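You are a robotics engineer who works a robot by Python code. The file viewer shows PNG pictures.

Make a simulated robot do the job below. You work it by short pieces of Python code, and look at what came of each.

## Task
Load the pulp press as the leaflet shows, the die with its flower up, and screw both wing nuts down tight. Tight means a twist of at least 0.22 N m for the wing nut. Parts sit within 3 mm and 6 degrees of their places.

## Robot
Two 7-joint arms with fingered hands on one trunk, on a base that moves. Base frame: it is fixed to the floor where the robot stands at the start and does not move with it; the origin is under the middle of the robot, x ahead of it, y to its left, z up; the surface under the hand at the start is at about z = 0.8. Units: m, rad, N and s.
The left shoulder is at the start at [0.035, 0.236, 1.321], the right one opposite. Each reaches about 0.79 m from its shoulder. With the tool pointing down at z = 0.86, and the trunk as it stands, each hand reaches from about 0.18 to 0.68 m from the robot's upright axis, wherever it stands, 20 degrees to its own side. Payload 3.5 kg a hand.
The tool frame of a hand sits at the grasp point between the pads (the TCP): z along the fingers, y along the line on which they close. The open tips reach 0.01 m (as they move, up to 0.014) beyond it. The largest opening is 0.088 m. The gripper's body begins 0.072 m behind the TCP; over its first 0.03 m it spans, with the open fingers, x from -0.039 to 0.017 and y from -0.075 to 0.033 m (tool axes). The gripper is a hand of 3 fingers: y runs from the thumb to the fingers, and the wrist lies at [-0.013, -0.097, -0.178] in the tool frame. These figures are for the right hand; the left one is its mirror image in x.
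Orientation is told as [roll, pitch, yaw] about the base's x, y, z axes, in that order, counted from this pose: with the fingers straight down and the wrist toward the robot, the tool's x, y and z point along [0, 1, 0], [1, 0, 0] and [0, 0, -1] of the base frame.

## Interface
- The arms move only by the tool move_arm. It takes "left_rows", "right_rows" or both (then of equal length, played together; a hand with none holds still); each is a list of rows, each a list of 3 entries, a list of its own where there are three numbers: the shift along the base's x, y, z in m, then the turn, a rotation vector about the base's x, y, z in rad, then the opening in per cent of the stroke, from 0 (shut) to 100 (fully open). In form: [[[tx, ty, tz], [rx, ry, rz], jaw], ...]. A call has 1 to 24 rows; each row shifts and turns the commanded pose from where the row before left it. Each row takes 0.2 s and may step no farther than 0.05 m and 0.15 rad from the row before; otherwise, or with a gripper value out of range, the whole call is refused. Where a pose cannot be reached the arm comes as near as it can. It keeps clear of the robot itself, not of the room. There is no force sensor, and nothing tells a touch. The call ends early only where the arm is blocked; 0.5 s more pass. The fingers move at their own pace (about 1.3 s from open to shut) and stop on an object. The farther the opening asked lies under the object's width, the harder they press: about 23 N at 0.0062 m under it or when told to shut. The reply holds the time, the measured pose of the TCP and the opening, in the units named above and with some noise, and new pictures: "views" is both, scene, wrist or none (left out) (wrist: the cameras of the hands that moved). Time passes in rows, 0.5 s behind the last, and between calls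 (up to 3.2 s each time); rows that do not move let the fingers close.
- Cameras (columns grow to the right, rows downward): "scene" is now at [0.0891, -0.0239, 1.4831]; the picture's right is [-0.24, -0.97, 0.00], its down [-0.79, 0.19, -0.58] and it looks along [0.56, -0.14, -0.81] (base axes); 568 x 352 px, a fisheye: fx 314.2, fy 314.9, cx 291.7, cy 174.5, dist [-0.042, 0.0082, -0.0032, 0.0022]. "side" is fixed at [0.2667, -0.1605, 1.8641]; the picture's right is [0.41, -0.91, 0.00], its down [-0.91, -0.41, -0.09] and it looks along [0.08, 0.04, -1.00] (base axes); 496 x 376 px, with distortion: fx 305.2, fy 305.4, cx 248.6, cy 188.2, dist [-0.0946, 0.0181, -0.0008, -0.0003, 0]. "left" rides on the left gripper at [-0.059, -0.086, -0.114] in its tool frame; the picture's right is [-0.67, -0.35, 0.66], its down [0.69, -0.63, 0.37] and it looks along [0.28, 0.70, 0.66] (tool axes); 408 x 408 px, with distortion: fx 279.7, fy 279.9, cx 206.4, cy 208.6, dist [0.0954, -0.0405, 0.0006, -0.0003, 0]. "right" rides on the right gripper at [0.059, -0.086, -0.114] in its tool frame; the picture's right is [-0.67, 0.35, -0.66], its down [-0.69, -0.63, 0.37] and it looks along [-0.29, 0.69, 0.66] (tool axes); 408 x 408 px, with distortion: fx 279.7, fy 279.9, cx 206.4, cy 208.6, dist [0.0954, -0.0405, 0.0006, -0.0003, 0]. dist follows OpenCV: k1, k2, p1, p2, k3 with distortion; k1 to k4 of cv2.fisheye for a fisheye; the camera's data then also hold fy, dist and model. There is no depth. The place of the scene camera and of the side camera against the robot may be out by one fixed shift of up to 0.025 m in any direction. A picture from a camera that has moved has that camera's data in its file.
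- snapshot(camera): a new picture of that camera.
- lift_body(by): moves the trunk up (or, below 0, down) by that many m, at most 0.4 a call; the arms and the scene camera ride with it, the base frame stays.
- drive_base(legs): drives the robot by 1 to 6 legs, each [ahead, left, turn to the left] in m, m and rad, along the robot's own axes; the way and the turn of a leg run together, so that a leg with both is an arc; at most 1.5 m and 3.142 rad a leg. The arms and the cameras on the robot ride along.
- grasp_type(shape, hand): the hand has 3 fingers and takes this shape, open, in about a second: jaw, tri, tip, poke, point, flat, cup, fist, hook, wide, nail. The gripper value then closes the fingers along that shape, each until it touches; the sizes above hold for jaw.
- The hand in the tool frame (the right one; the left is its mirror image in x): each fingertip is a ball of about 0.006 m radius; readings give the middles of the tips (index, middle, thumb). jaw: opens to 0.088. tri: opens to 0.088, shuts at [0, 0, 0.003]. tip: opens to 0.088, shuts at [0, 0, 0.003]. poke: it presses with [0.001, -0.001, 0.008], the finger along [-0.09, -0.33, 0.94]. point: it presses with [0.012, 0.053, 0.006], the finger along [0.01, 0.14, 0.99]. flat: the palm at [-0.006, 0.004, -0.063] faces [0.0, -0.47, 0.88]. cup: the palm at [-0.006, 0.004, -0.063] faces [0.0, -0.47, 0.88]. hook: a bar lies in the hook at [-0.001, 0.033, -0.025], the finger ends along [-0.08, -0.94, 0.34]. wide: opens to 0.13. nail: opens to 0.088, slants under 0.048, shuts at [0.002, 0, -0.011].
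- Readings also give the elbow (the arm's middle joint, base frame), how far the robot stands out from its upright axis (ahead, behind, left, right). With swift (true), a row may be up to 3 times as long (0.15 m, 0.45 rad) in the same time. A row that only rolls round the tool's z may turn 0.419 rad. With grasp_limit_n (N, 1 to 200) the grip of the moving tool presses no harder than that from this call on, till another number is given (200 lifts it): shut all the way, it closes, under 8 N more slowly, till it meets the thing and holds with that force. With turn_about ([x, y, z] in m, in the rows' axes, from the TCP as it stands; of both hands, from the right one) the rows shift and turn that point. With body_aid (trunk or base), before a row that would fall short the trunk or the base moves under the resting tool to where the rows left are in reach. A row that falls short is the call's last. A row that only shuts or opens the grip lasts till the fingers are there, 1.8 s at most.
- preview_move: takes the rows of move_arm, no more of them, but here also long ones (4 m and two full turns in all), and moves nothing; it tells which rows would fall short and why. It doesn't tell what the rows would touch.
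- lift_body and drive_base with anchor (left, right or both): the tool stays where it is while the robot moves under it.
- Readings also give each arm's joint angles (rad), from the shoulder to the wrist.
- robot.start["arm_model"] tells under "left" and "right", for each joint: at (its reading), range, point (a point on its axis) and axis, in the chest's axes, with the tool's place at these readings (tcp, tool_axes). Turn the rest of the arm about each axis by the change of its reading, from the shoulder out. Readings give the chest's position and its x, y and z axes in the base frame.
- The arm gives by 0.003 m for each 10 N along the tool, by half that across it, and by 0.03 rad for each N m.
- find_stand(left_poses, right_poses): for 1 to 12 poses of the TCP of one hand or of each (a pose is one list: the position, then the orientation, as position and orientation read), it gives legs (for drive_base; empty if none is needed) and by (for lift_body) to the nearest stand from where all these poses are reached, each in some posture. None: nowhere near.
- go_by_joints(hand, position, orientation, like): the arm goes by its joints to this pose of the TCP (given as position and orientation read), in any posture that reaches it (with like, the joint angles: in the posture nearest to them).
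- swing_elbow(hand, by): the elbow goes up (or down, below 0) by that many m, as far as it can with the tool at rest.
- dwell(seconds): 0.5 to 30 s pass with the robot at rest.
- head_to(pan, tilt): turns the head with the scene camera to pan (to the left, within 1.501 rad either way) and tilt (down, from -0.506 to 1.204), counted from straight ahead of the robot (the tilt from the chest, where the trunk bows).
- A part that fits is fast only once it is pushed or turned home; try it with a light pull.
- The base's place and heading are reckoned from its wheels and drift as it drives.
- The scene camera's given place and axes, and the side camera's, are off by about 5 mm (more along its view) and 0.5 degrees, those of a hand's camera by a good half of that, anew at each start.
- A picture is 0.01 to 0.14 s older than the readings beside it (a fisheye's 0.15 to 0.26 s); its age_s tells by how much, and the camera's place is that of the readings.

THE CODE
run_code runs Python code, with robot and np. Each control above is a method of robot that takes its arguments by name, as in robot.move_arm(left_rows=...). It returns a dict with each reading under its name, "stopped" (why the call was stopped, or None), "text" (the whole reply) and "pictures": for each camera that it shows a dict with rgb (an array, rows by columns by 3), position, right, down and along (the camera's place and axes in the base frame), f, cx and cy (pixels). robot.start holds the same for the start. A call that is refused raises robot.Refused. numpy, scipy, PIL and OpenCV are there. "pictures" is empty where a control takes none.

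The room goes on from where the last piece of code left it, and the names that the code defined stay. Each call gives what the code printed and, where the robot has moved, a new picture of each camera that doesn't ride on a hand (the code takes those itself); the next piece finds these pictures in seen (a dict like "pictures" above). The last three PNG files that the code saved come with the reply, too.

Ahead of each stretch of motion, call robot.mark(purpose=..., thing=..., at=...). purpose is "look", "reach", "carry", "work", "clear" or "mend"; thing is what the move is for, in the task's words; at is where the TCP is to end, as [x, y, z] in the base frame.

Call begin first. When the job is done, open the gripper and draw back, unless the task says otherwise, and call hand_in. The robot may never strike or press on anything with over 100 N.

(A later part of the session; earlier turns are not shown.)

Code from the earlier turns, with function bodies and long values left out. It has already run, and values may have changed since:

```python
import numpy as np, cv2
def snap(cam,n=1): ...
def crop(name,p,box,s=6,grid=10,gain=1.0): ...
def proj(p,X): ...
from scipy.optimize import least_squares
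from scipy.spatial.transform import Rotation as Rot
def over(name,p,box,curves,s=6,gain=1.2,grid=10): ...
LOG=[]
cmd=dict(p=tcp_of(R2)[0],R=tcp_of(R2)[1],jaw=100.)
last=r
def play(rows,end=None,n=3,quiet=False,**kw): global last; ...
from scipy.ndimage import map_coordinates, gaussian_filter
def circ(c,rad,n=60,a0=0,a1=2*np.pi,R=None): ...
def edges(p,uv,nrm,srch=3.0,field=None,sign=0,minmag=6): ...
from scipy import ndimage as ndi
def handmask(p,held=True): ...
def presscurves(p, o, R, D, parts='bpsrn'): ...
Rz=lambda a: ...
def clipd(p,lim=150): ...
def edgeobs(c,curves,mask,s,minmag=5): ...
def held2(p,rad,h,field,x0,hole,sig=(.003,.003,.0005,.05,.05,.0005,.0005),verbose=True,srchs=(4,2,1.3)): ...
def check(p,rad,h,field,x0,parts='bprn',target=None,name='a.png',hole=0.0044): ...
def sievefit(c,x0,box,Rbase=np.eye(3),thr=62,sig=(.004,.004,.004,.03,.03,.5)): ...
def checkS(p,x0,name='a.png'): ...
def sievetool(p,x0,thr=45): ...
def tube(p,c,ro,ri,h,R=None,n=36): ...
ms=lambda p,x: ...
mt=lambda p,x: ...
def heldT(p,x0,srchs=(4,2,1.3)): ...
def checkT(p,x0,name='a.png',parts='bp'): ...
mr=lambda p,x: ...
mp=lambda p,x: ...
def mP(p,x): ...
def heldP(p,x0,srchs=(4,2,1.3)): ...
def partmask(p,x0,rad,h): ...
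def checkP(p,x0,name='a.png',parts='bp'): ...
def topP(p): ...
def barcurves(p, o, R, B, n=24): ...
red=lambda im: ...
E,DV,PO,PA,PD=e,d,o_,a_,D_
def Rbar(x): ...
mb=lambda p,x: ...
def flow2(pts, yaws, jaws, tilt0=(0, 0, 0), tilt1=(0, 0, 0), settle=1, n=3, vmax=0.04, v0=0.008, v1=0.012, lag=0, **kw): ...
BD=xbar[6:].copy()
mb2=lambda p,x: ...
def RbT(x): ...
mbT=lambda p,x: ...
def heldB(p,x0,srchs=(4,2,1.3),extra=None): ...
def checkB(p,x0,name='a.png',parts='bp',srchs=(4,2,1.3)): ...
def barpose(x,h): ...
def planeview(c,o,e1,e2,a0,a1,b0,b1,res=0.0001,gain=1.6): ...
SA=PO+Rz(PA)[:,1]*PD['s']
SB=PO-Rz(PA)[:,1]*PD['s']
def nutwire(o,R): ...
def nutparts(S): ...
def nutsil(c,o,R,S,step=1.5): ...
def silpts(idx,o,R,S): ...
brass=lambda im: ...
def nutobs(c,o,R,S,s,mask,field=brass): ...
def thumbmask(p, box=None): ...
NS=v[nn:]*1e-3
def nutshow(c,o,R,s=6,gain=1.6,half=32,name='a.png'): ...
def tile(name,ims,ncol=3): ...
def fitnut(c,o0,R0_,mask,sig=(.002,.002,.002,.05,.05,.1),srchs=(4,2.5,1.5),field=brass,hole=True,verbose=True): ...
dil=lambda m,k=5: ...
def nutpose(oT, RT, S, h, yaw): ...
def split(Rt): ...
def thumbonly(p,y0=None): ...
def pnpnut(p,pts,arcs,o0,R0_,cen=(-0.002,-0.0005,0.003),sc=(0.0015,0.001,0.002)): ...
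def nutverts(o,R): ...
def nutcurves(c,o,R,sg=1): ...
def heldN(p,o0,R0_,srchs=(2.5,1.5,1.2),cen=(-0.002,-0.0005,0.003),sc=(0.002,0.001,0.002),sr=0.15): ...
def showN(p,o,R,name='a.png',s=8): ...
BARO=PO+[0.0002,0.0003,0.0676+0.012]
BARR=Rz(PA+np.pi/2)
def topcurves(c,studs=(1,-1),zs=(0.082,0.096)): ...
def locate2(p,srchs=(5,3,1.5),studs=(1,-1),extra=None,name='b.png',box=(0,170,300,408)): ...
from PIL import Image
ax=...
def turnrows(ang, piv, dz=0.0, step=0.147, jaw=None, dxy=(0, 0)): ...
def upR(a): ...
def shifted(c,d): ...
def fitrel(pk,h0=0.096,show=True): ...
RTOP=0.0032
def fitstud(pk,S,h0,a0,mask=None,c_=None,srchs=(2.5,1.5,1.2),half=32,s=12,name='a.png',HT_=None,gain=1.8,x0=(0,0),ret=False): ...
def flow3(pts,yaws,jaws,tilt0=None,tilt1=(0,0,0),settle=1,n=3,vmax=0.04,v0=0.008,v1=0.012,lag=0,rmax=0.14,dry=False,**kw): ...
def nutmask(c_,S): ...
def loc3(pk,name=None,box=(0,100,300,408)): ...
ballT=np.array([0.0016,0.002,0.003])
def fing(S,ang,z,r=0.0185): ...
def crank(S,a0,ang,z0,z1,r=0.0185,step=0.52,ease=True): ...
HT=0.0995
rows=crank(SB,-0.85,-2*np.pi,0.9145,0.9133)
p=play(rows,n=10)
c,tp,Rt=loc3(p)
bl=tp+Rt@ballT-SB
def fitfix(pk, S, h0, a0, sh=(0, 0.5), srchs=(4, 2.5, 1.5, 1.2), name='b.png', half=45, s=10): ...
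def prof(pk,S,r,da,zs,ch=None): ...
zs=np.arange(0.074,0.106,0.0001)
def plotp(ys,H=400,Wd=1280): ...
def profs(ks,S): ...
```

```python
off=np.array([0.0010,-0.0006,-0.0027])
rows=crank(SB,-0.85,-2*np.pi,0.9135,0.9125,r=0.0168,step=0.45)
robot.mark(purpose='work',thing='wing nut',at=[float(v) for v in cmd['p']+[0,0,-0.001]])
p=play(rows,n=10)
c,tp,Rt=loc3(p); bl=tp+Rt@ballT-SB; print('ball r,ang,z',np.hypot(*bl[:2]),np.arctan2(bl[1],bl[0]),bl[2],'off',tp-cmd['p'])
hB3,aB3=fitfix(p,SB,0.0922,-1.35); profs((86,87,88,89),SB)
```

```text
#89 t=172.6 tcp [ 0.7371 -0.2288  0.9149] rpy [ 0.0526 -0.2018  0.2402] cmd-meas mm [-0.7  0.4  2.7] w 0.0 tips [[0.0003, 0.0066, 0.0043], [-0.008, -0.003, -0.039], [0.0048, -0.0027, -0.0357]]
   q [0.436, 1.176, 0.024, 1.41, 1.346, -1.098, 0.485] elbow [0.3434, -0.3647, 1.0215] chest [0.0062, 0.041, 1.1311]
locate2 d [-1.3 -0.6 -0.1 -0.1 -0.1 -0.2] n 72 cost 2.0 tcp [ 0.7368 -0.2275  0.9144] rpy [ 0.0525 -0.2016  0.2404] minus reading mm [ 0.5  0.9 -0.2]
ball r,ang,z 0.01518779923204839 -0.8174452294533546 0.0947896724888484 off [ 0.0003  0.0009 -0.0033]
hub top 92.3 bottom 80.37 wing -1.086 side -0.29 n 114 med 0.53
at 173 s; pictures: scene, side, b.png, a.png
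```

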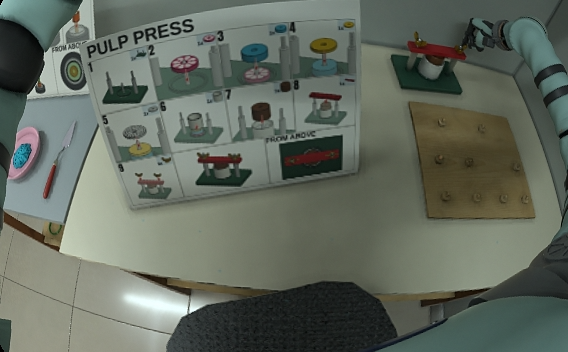

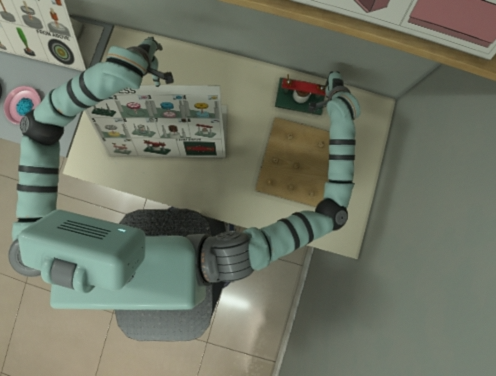

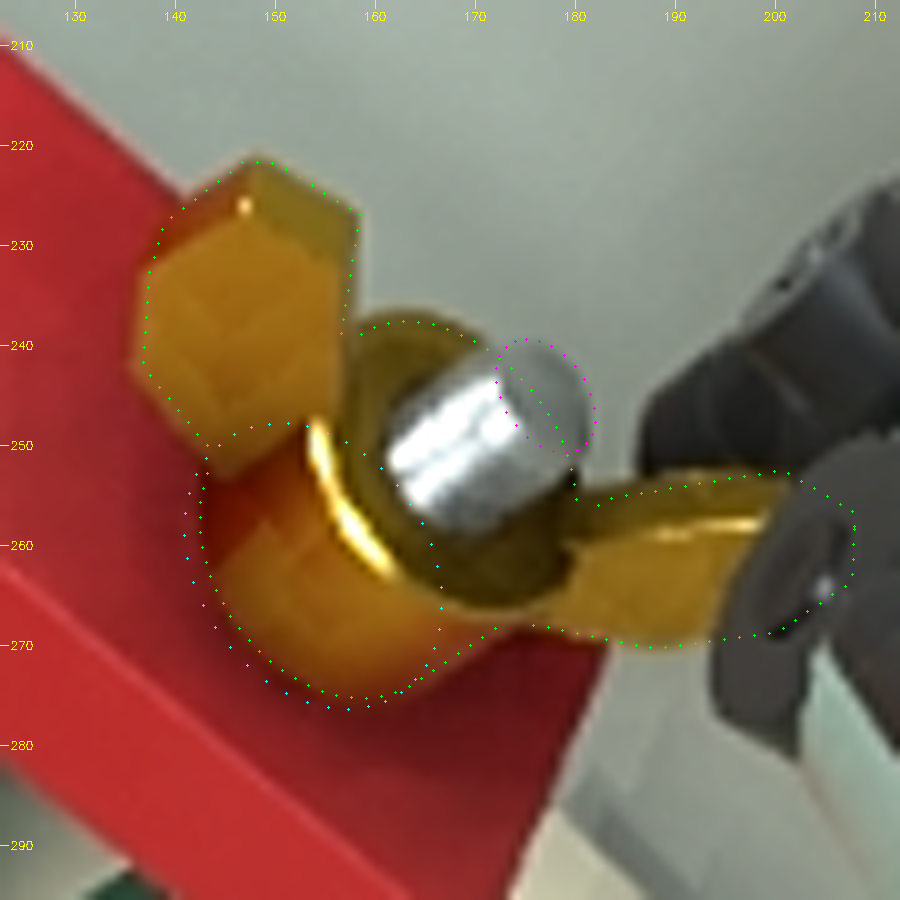

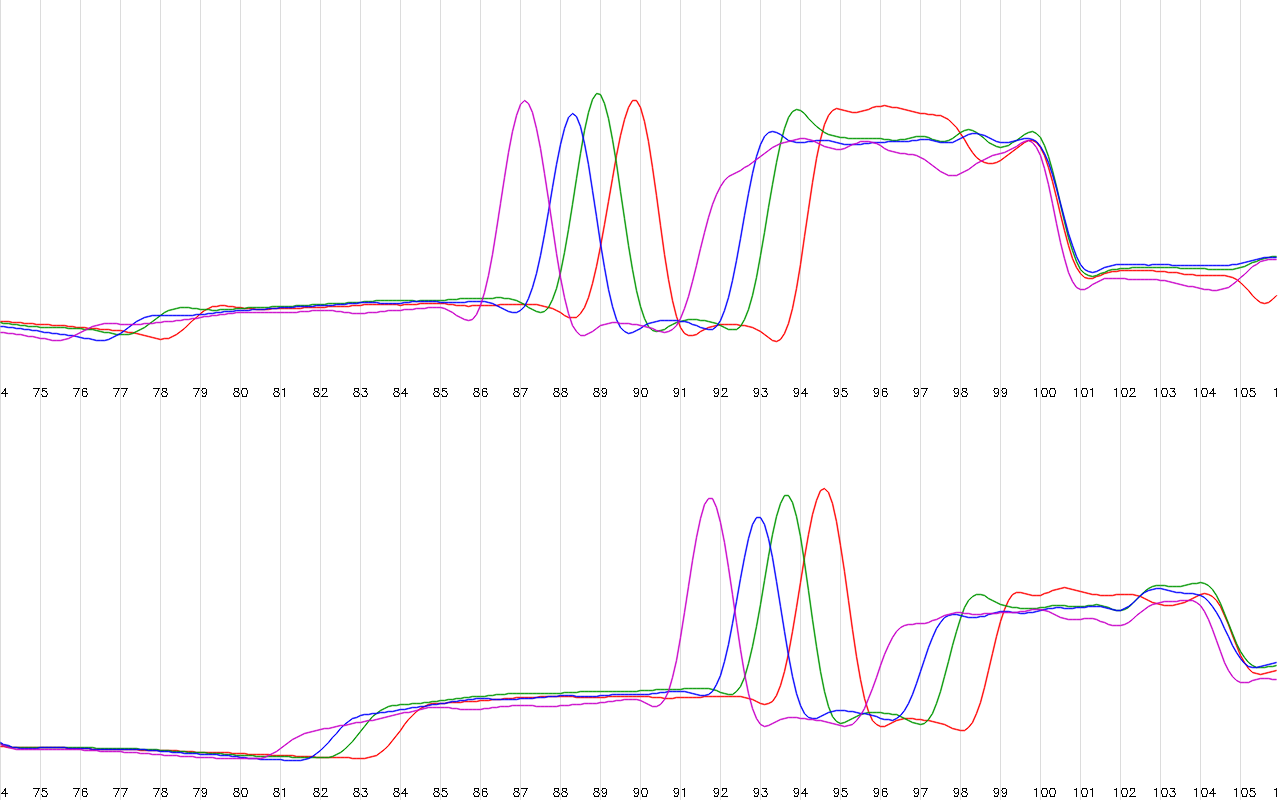

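```python
angB=-0.85-3.7
rows=crank(SB,-0.85,-3.7,0.9125,0.9120,r=0.0168,step=0.45)
robot.mark(purpose='work',thing='wing nut',at=[float(v) for v in fing(SB,angB,0.912,0.0168)])
p=play(rows,n=10)
c,tp,Rt=loc3(p); bl=tp+Rt@ballT-SB; print('ball r,ang,z',np.hypot(*bl[:2]),np.arctan2(bl[1],bl[0]),bl[2],'off',tp-cmd['p'])
over('b.png',c,(130,200,290,340),[circ(SB+[0,0,HT],RTOP,24),circ(SB+[0,0,0.0796],NS[0],40),silpts(nutsil(c,SB+[0,0,0.0917],Rz(angB-0.4),NS)[0],SB+[0,0,0.0917],Rz(angB-0.4),NS)],7,1.6)
ps=snap('scene',6); crop('c.png',ps,(385,0,505,100),9,10,1.6);
```

```text
#90 t=175.1 tcp [ 0.7207 -0.2003  0.9157] rpy [ 0.0511 -0.2022  0.2433] cmd-meas mm [2.  1.1 1.4] w 0.0 tips [[0.002, 0.0011, 0.0029], [-0.008, -0.003, -0.039], [0.0048, -0.0027, -0.0357]]
   q [0.415, 1.161, 0.016, 1.529, 1.274, -1.141, 0.625] elbow [0.3348, -0.3655, 1.0148] chest [0.0046, 0.039, 1.1308]
locate2 d [-0.9 -0.4  0.2 -2.1 -1.5  1.7] n 88 cost 2.9 tcp [ 0.7204 -0.1996  0.9149] rpy [ 0.0529 -0.2001  0.2414] minus reading mm [-0.2  0.8 -0.4]
ball r,ang,z 0.017857158401595748 1.9141258137472388 0.09527909141145341 off [-0.0023 -0.0004 -0.0023]
at 176 s; pictures: scene, side, b.png, c.png
```

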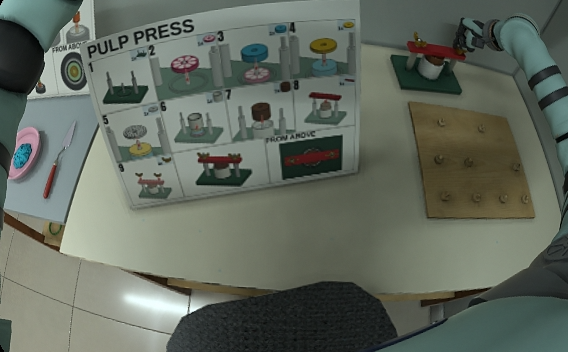

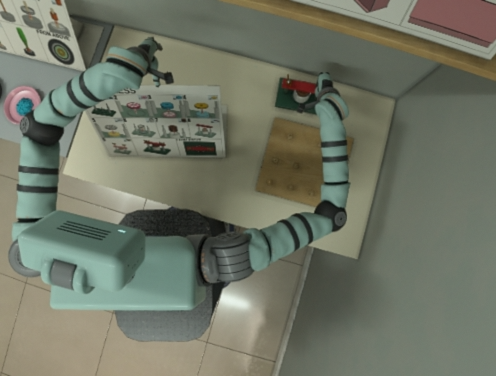

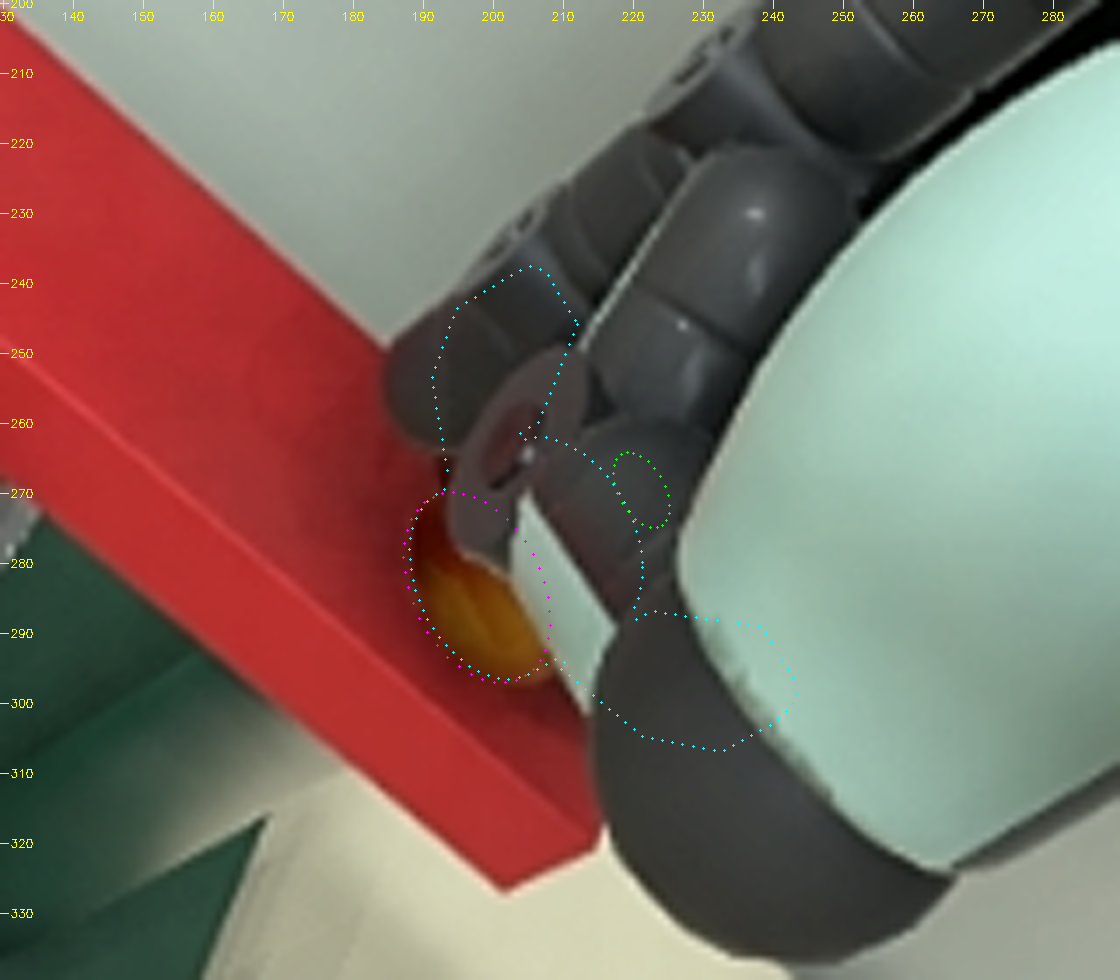

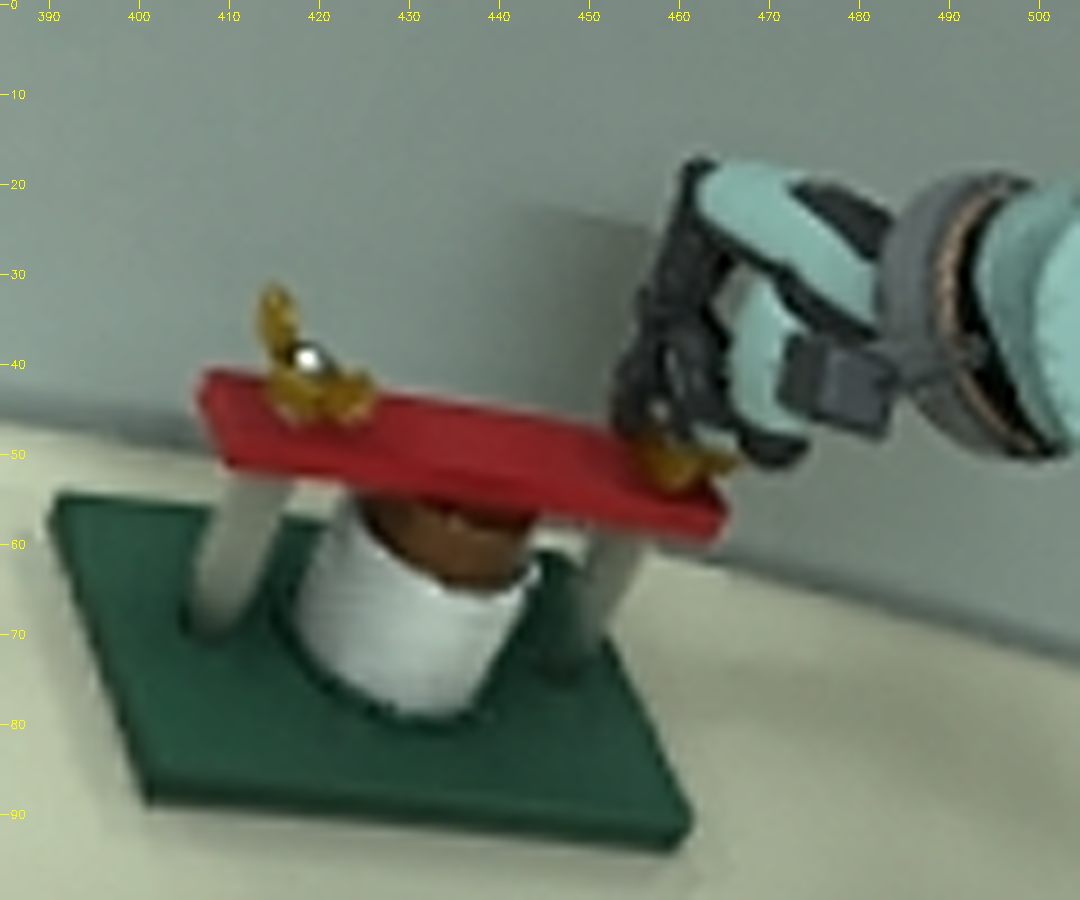

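```python
def step_crank(S,a0,da,z0,z1,r=0.0168,show=True):
    global p,c,tp,Rt
    rows=crank(S,a0,da,z0,z1,r=r,step=0.45)
    robot.mark(purpose='work',thing='wing nut',at=[float(v) for v in fing(S,a0+da,z1,r)])
    p=play(rows,n=10)
    c,tp,Rt=loc3(p); bl=tp+Rt@ballT-S; tip=np.array(last['right_fingertips'][0]); b2=tp+Rt@tip-S
    print('cmd ang',round((a0+da+np.pi)%(2*np.pi)-np.pi,3),'nominal ball r,ang,z',round(np.hypot(*bl[:2]),4),round(np.arctan2(bl[1],bl[0]),3),round(bl[2],4),'real',round(np.hypot(*b2[:2]),4),round(np.arctan2(b2[1],b2[0]),3),'off',tp-cmd['p'])
    if show:
        aw=np.arctan2(b2[1],b2[0])-0.5; o=S+[0,0,0.0917]
        over('b.png',c,(130,200,290,340),[circ(S+[0,0,HT],RTOP,24),circ(S+[0,0,0.0796],NS[0],40),silpts(nutsil(c,o,Rz(aw),NS)[0],o,Rz(aw),NS)],7,1.6)
        ps=snap('scene',6); crop('c.png',ps,(385,0,505,100),9,10,1.6)
    return a0+da
angB=step_crank(SB,angB,-1.3,0.912,0.912)
```

```text
#91 t=176.8 tcp [ 0.7409 -0.2099  0.9135] rpy [ 0.0521 -0.202   0.242 ] cmd-meas mm [-0.3  1.2  3.7] w 0.0 tips [[0.0003, 0.004, 0.0044], [-0.008, -0.003, -0.039], [0.0048, -0.0027, -0.0357]]
   q [0.482, 1.147, -0.005, 1.415, 1.302, -1.119, 0.527] elbow [0.3477, -0.3543, 1.0175] chest [0.0045, 0.04, 1.1319]
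locate2 d [-1.  -0.4 -1.  -0.3 -0.4  1.5] n 69 cost 1.9 tcp [ 0.7398 -0.2089  0.9135] rpy [ 0.0535 -0.2019  0.241 ] minus reading mm [-0.3  0.6 -0.7]
cmd ang 0.433 nominal ball r,ang,z 0.0153 0.51 0.0939 real 0.0173 0.407 off [-0.0009 -0.0002 -0.0037]
at 177 s; pictures: scene, side, b.png, c.png
```

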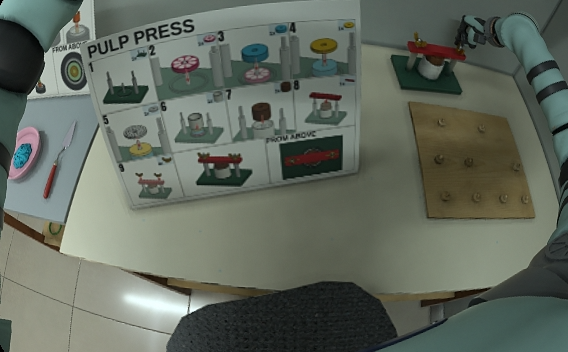

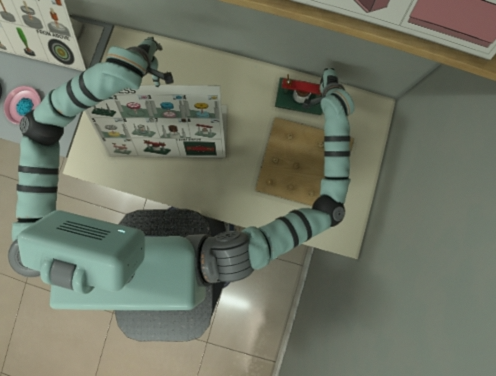

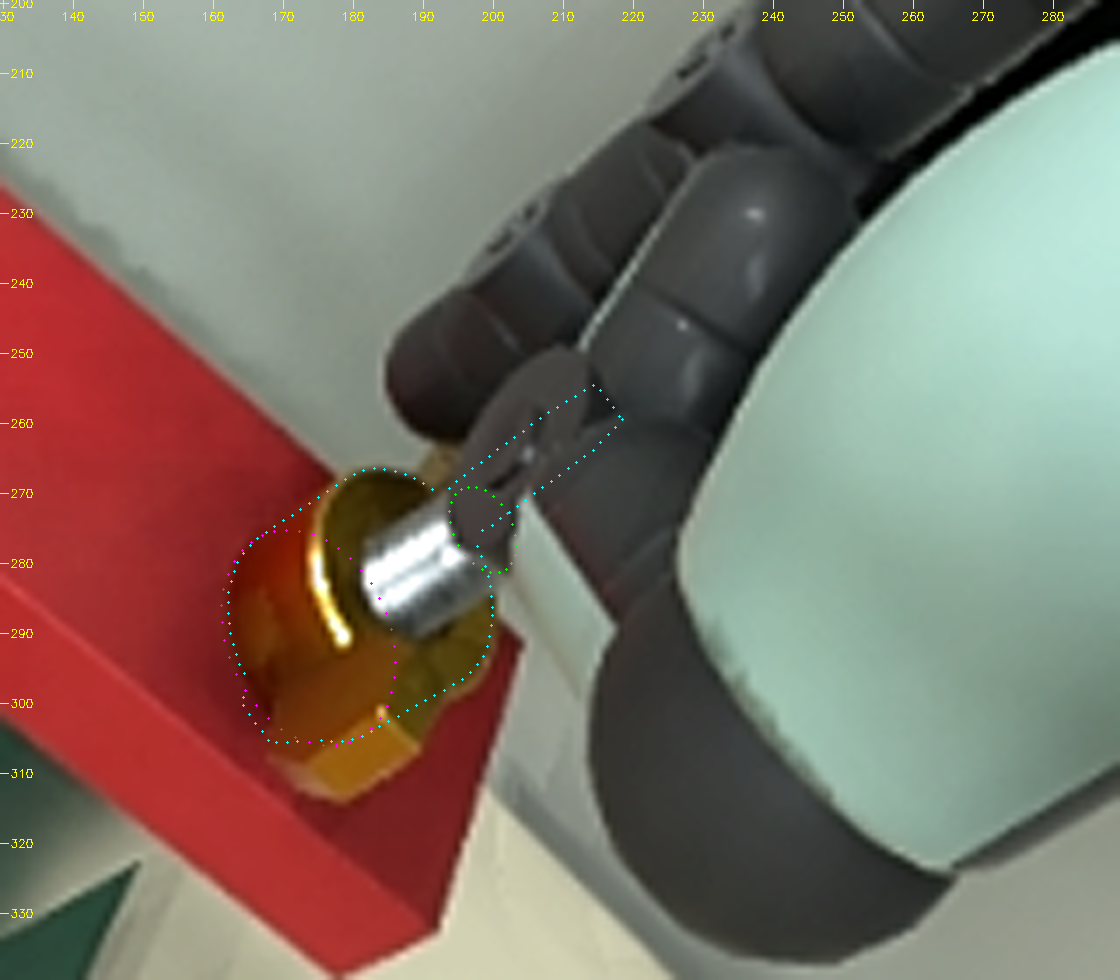

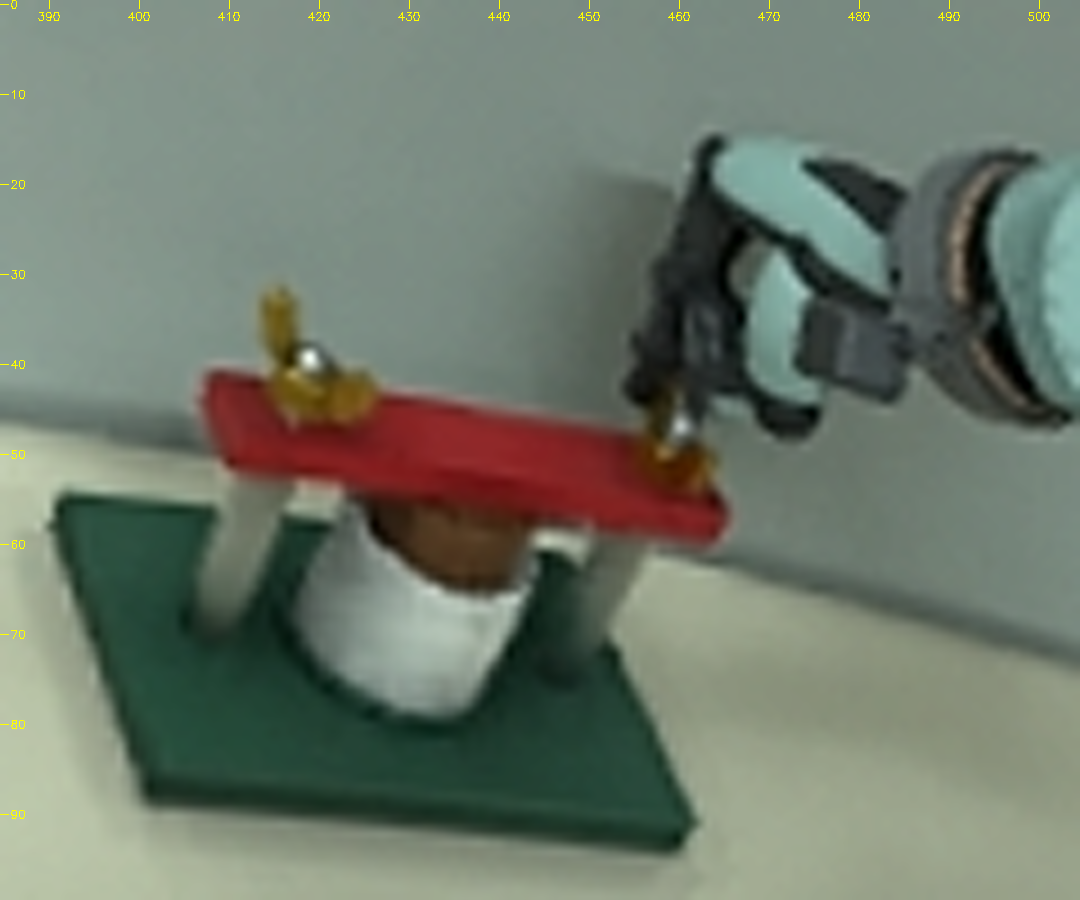

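```python
angB=step_crank(SB,angB,-1.283,0.912,0.912,show=False)
hB4,aB4=fitfix(p,SB,0.0912,-1.0); profs((86,87,88,89,92),SB)
```

```text
#92 t=178.1 tcp [ 0.7377 -0.2287  0.9148] rpy [ 0.0506 -0.2008  0.2424] cmd-meas mm [-1.3  0.3  2.3] w 0.0 tips [[0.0003, 0.004, 0.0044], [-0.008, -0.003, -0.039], [0.0048, -0.0027, -0.0357]]
   q [0.442, 1.169, 0.028, 1.401, 1.344, -1.101, 0.476] elbow [0.3421, -0.3651, 1.0222] chest [0.0062, 0.039, 1.1299]
locate2 d [-0.6 -0.4  0.4 -0.6  0.3  1.4] n 71 cost 1.7 tcp [ 0.7379 -0.2281  0.9144] rpy [ 0.0514 -0.2009  0.2409] minus reading mm [-0.   0.3 -0.4]
cmd ang -0.85 nominal ball r,ang,z 0.0164 -0.795 0.0948 real 0.0187 -0.725 off [ 0.0014  0.0003 -0.0028]
hub top 90.83 bottom 78.89 wing -1.148 side 0.18 n 99 med 0.52
at 178 s; pictures: scene, side, b.png, a.png
```

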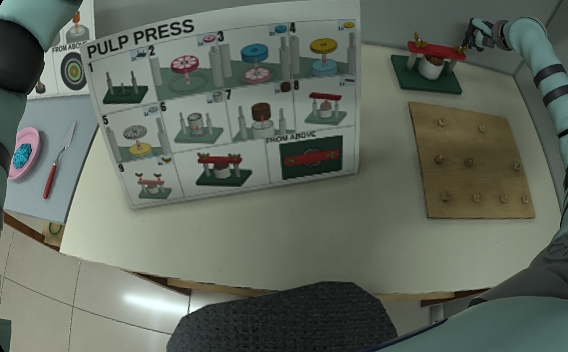

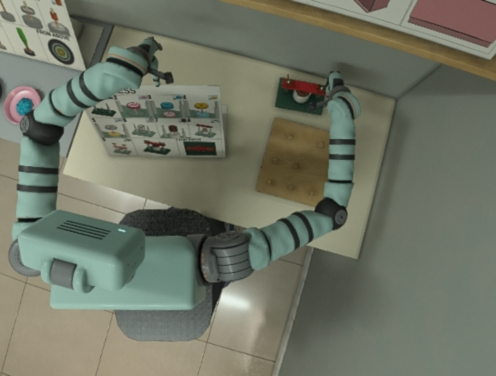

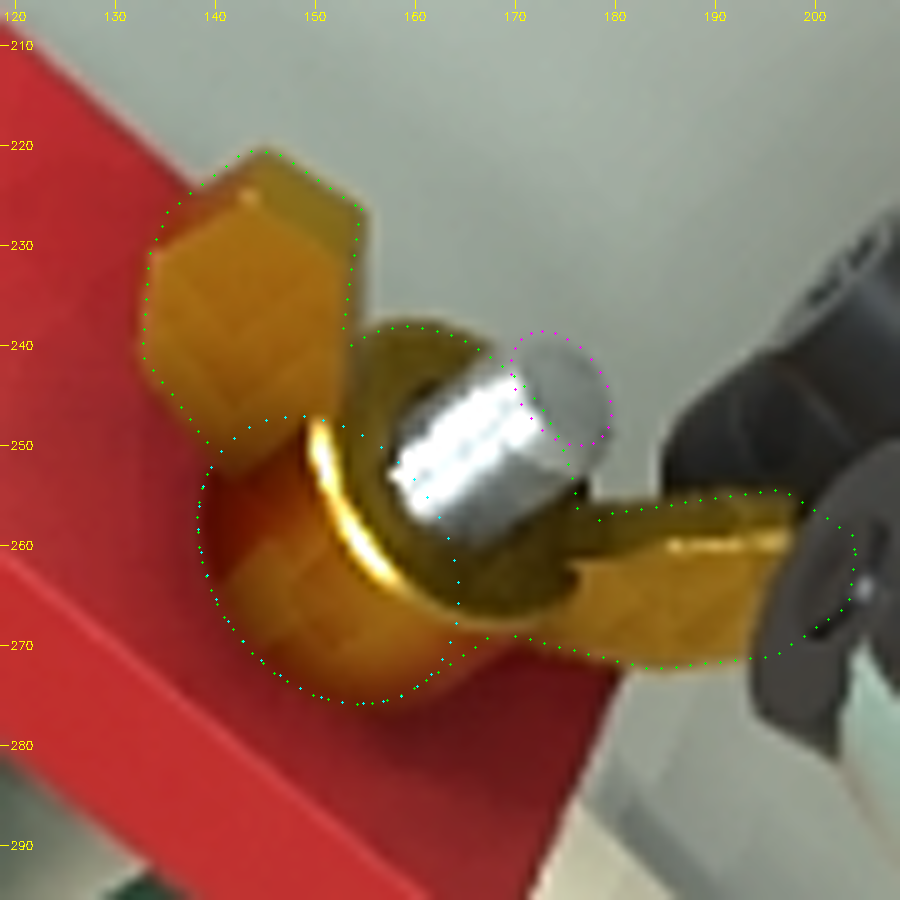

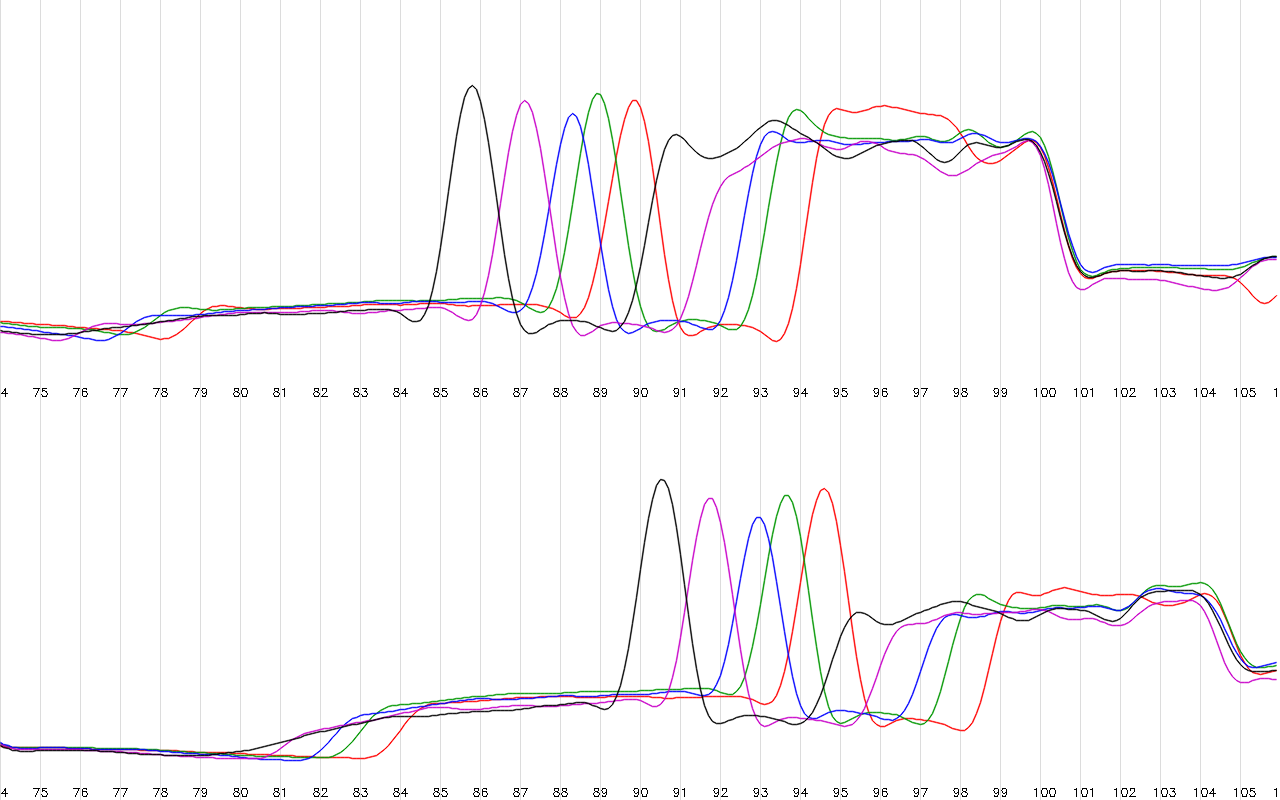

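```python
angB=step_crank(SB,angB,-1.4,0.912,0.9115,show=False)
hB5,aB5=fitfix(p,SB,0.0908,-2.55,srchs=(6,4,2.5,1.5,1.2))
```

```text
#93 t=179.6 tcp [ 0.717  -0.2301  0.9135] rpy [ 0.0505 -0.2008  0.2408] cmd-meas mm [-2.1  1.2  3.1] w 0.0 tips [[0.0013, 0.0023, 0.0033], [-0.008, -0.003, -0.039], [0.0048, -0.0027, -0.0357]]
   q [0.339, 1.196, 0.072, 1.513, 1.333, -1.098, 0.546] elbow [0.3222, -0.3777, 1.0221] chest [0.0063, 0.0394, 1.1309]
locate2 d [-1.1 -0.  -0.4 -2.  -1.   1.4] n 92 cost 3.3 tcp [ 0.716  -0.2294  0.9128] rpy [ 0.0518 -0.1991  0.239 ] minus reading mm [-0.1  0.5 -0.4]
cmd ang -2.25 nominal ball r,ang,z 0.0167 -2.242 0.0932 real 0.0166 -2.215 off [ 0.0012 -0.0006 -0.0039]
hub top 91.21 bottom 79.28 wing -2.669 side -0.28 n 73 med 0.27
at 180 s; pictures: scene, side, b.png
```

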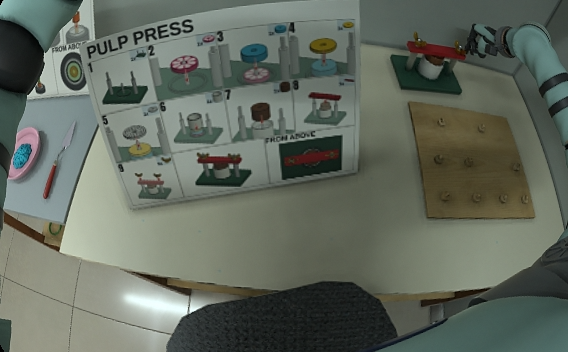

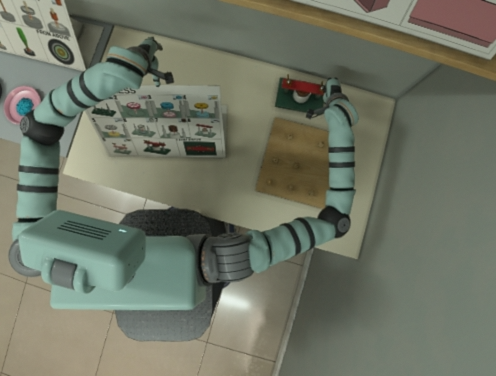

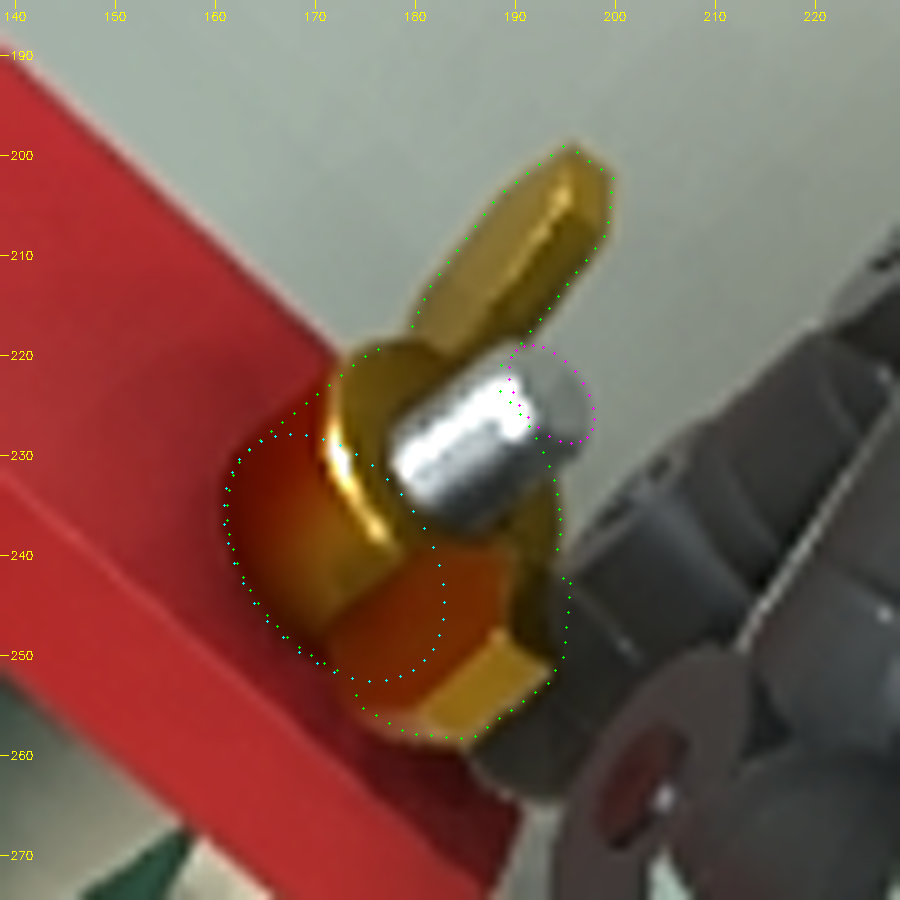

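```python
angB=step_crank(SB,angB,-1.5,0.912,0.912,show=True)
```

```text
#94 t=181.1 tcp [ 0.7124 -0.2088  0.9138] rpy [ 0.052  -0.2017  0.2409] cmd-meas mm [-0.8  2.6  3.3] w 0.0 tips [[0.0023, 0.0005, 0.0038], [-0.008, -0.003, -0.039], [0.0048, -0.0027, -0.0357]]
   q [0.361, 1.183, 0.038, 1.562, 1.285, -1.122, 0.63] elbow [0.3296, -0.3727, 1.0174] chest [0.0046, 0.0385, 1.1304]
locate2 d [-1.  -0.7 -0.7 -1.3 -1.4  0.5] n 100 cost 3.0 tcp [ 0.7115 -0.2076  0.9137] rpy [ 0.0529 -0.1999  0.2404] minus reading mm [ 0.1  1.4 -0.2]
cmd ang 2.533 nominal ball r,ang,z 0.0173 2.609 0.0941 real 0.0188 2.63 off [-0.0001 -0.0014 -0.0035]
at 181 s; pictures: scene, side, b.png, c.png
```

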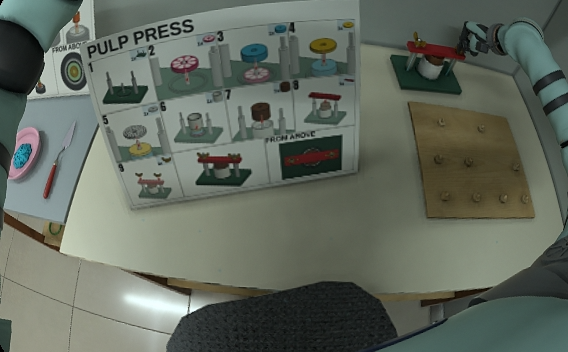

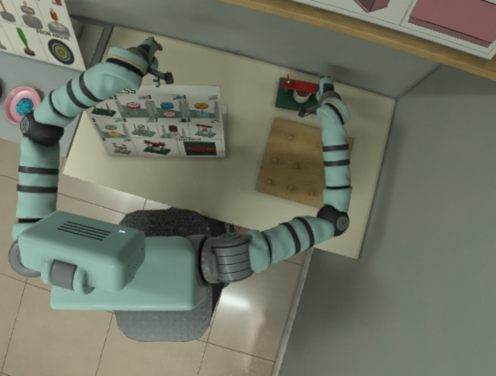

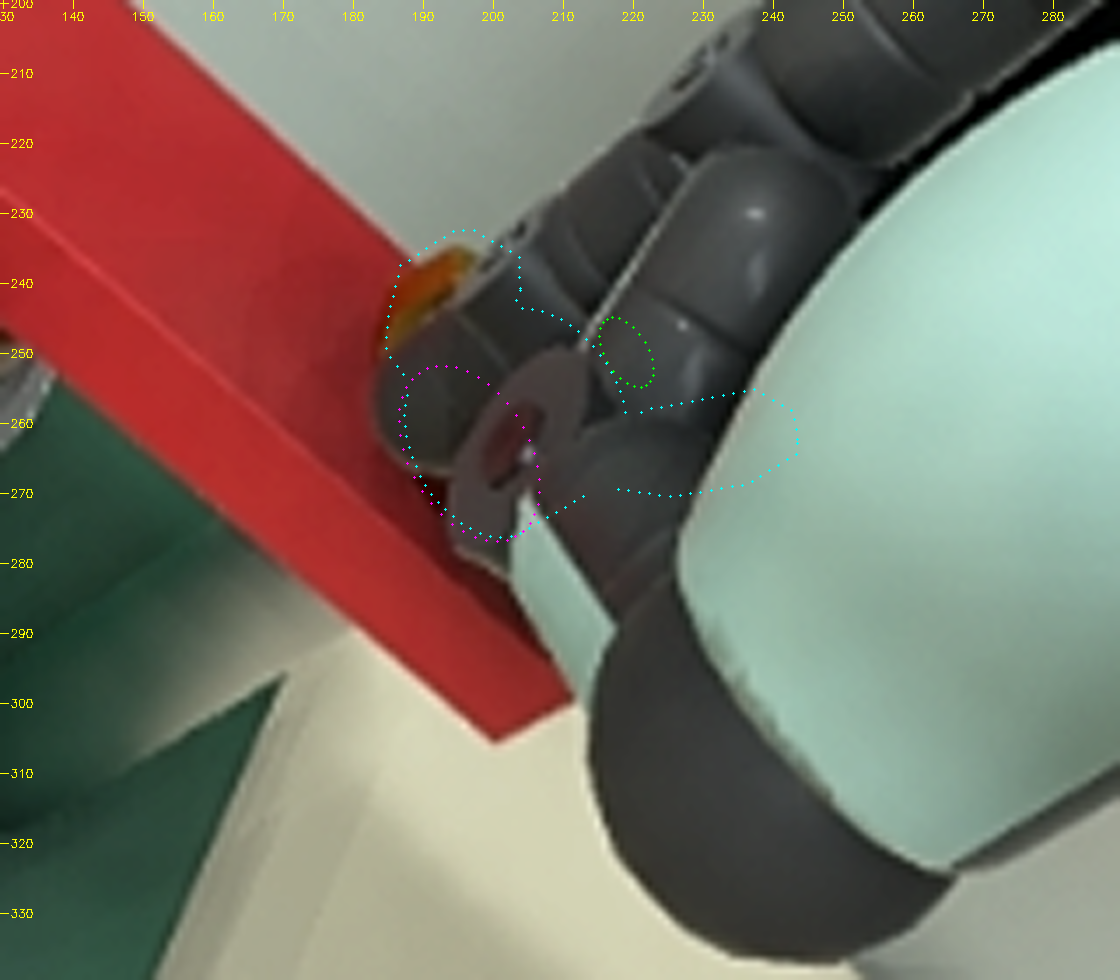

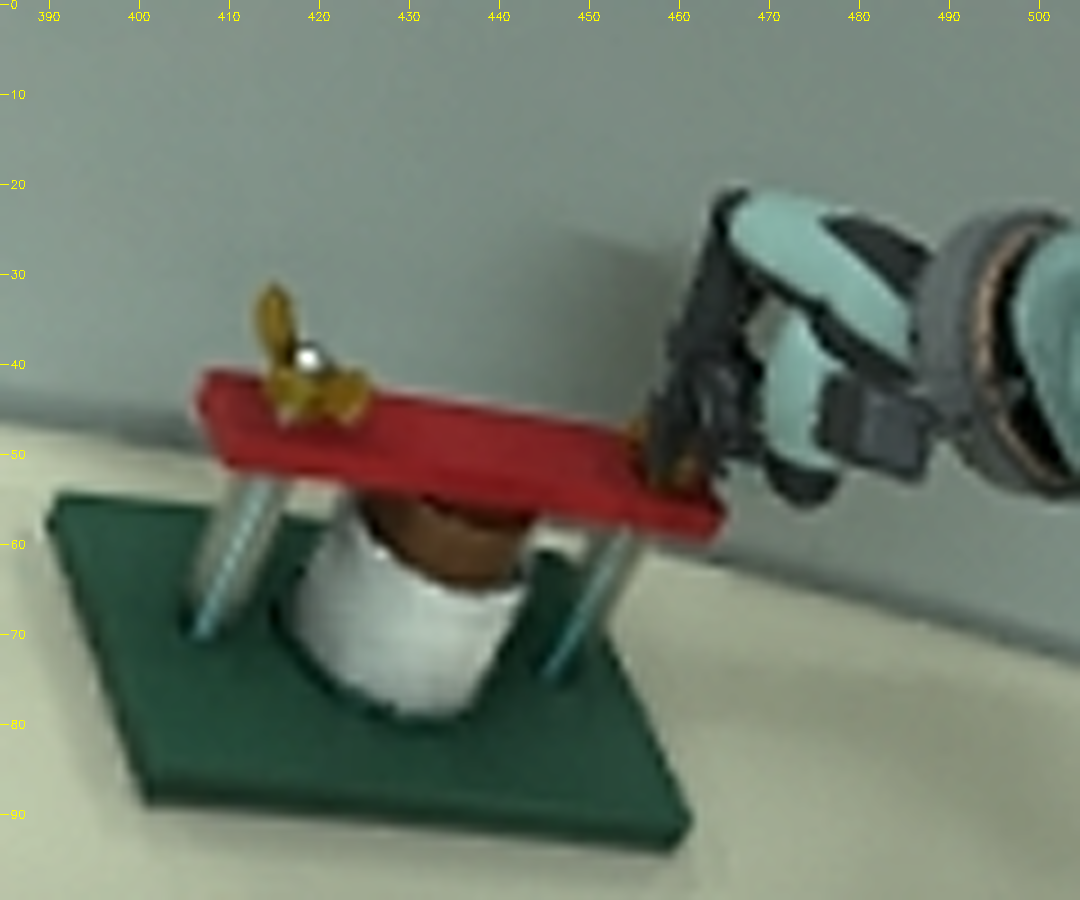

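```python
def barfit(pk,verbose=True):
    # camera from the base plate and the stud tips, bar free in height, tilt and sideways
    c0=pk['loc'][0]; mask=handmask(pk,False)|nutmask(c0,SA)|nutmask(c0,SB); m=np.zeros((408,408),np.uint8); cv2.circle(m,(225,285),33,1,-1); mask|=m.astype(bool)
    def cv_(c,y):
        R=Rot.from_rotvec(BARR[:,1]*y[1]*0.01).as_matrix()@BARR
        return presscurves(c,PO,Rz(PA),PD,'b')+[k for k in barcurves(c,BARO+[0,0,y[0]*1e-3]+BARR[:,1]*y[2]*1e-3,R,BD) if len(k)!=16]
    x=np.zeros(9); pc=clipd(pk,170)
    def cam(x):
        c=dict(c0); Q=Rot.from_rotvec(x[3:6]*1e-3).as_matrix(); c['position']=c0['position']+x[:3]*1e-3
        for k in('right','down','along'): c[k]=Q@np.array(c0[k])
        return c
    for s in (1.5,1.2):
        c=cam(x); cs=cv_(c,x[6:]); ee,nr,ok=edgeobs(c,cs,mask,s)
        occ=np.zeros((408,408),np.uint8); cor=np.array([BARO+BARR@[a*0.077,b*0.016,z] for a in(1,-1) for b in(1,-1) for z in(0.002,-0.014)])
        for P_ in (cor,np.concatenate([circ(PO,0.031),circ(PO+[0,0,0.068],0.03)])):
            P_=P_[(P_-c['position'])@c['along']>0.03]; cv2.fillPoly(occ,[cv2.convexHull(np.int32(np.clip(proj(c,P_),-2000,2000)))],1)
        uv=np.clip(np.round(proj(c,np.concatenate(cs))).astype(int),0,407); nb=sum(len(k) for k in cs[:4]); ok[:nb]&=occ[uv[:nb,1],uv[:nb,0]]==0
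        def res(x):
            c=cam(x); z=(((proj(c,np.concatenate(cv_(c,x[6:])))-ee)*nr).sum(1))[ok]/0.3
            return np.r_[np.sign(z)*np.sqrt(np.log1p(z*z)),x[:3]/0.7,x[3:6]/1.5,x[8]/0.3]
        x=least_squares(res,x,method='lm').x
    print('cam',np.round(x[:6],2),'bar dz mm',round(x[6],2),'tilt',round(x[7]*0.01,4),'side',round(x[8],2),'n base',ok[:nb].sum(),'n bar',ok[nb:].sum())
for k in (85,86,87,88,89,90,91,92,93,94): print(k,end=' '); barfit(LOG[k])
profs((86,92,93),SB)
Image.fromarray(cv2.resize(LOG[94]['rgb'],None,fx=2.5,fy=2.5,interpolation=cv2.INTER_CUBIC)).save('b.png')
```

```text
85 cam [ 0.07 -0.01 -0.12 -0.06  0.21 -0.42] bar dz mm 0.02 tilt 0.0007 side 0.1 n base 16 n bar 64
86 cam [-0.05  0.18  0.28 -0.22 -0.41 -0.27] bar dz mm 0.35 tilt -0.0001 side -0.0 n base 13 n bar 56
87 cam [-0.02  0.19  0.3  -0.26 -0.44 -0.09] bar dz mm 0.42 tilt 0.0009 side 0.0 n base 13 n bar 56
88 cam [-0.01  0.2   0.31 -0.25 -0.49 -0.09] bar dz mm 0.46 tilt 0.0008 side 0.01 n base 15 n bar 56
89 cam [-0.1   0.14  0.23 -0.35 -0.14 -0.14] bar dz mm 0.24 tilt 0.0004 side 0.07 n base 15 n bar 57
90 cam [ 0.11 -0.03 -0.16 -0.12  0.31 -0.33] bar dz mm 0.02 tilt 0.0005 side 0.14 n base 19 n bar 67
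91 cam [-0.03  0.02 -0.01  0.02  0.01 -0.26] bar dz mm -0.06 tilt 0.0 side -0.01 n base 10 n bar 60
92 cam [ 0.02  0.17  0.27 -0.21 -0.41 -0.08] bar dz mm 0.42 tilt 0.0016 side 0.01 n base 14 n bar 57
93 cam [ 0.1   0.03 -0.19 -0.17  0.15 -0.44] bar dz mm -0.02 tilt 0.0005 side 0.12 n base 28 n bar 63
94 cam [ 0.02  0.03 -0.09 -0.23  0.04 -0.03] bar dz mm 0.04 tilt 0.0002 side 0.12 n base 30 n bar 71
at 181 s; pictures: a.png, b.png
```

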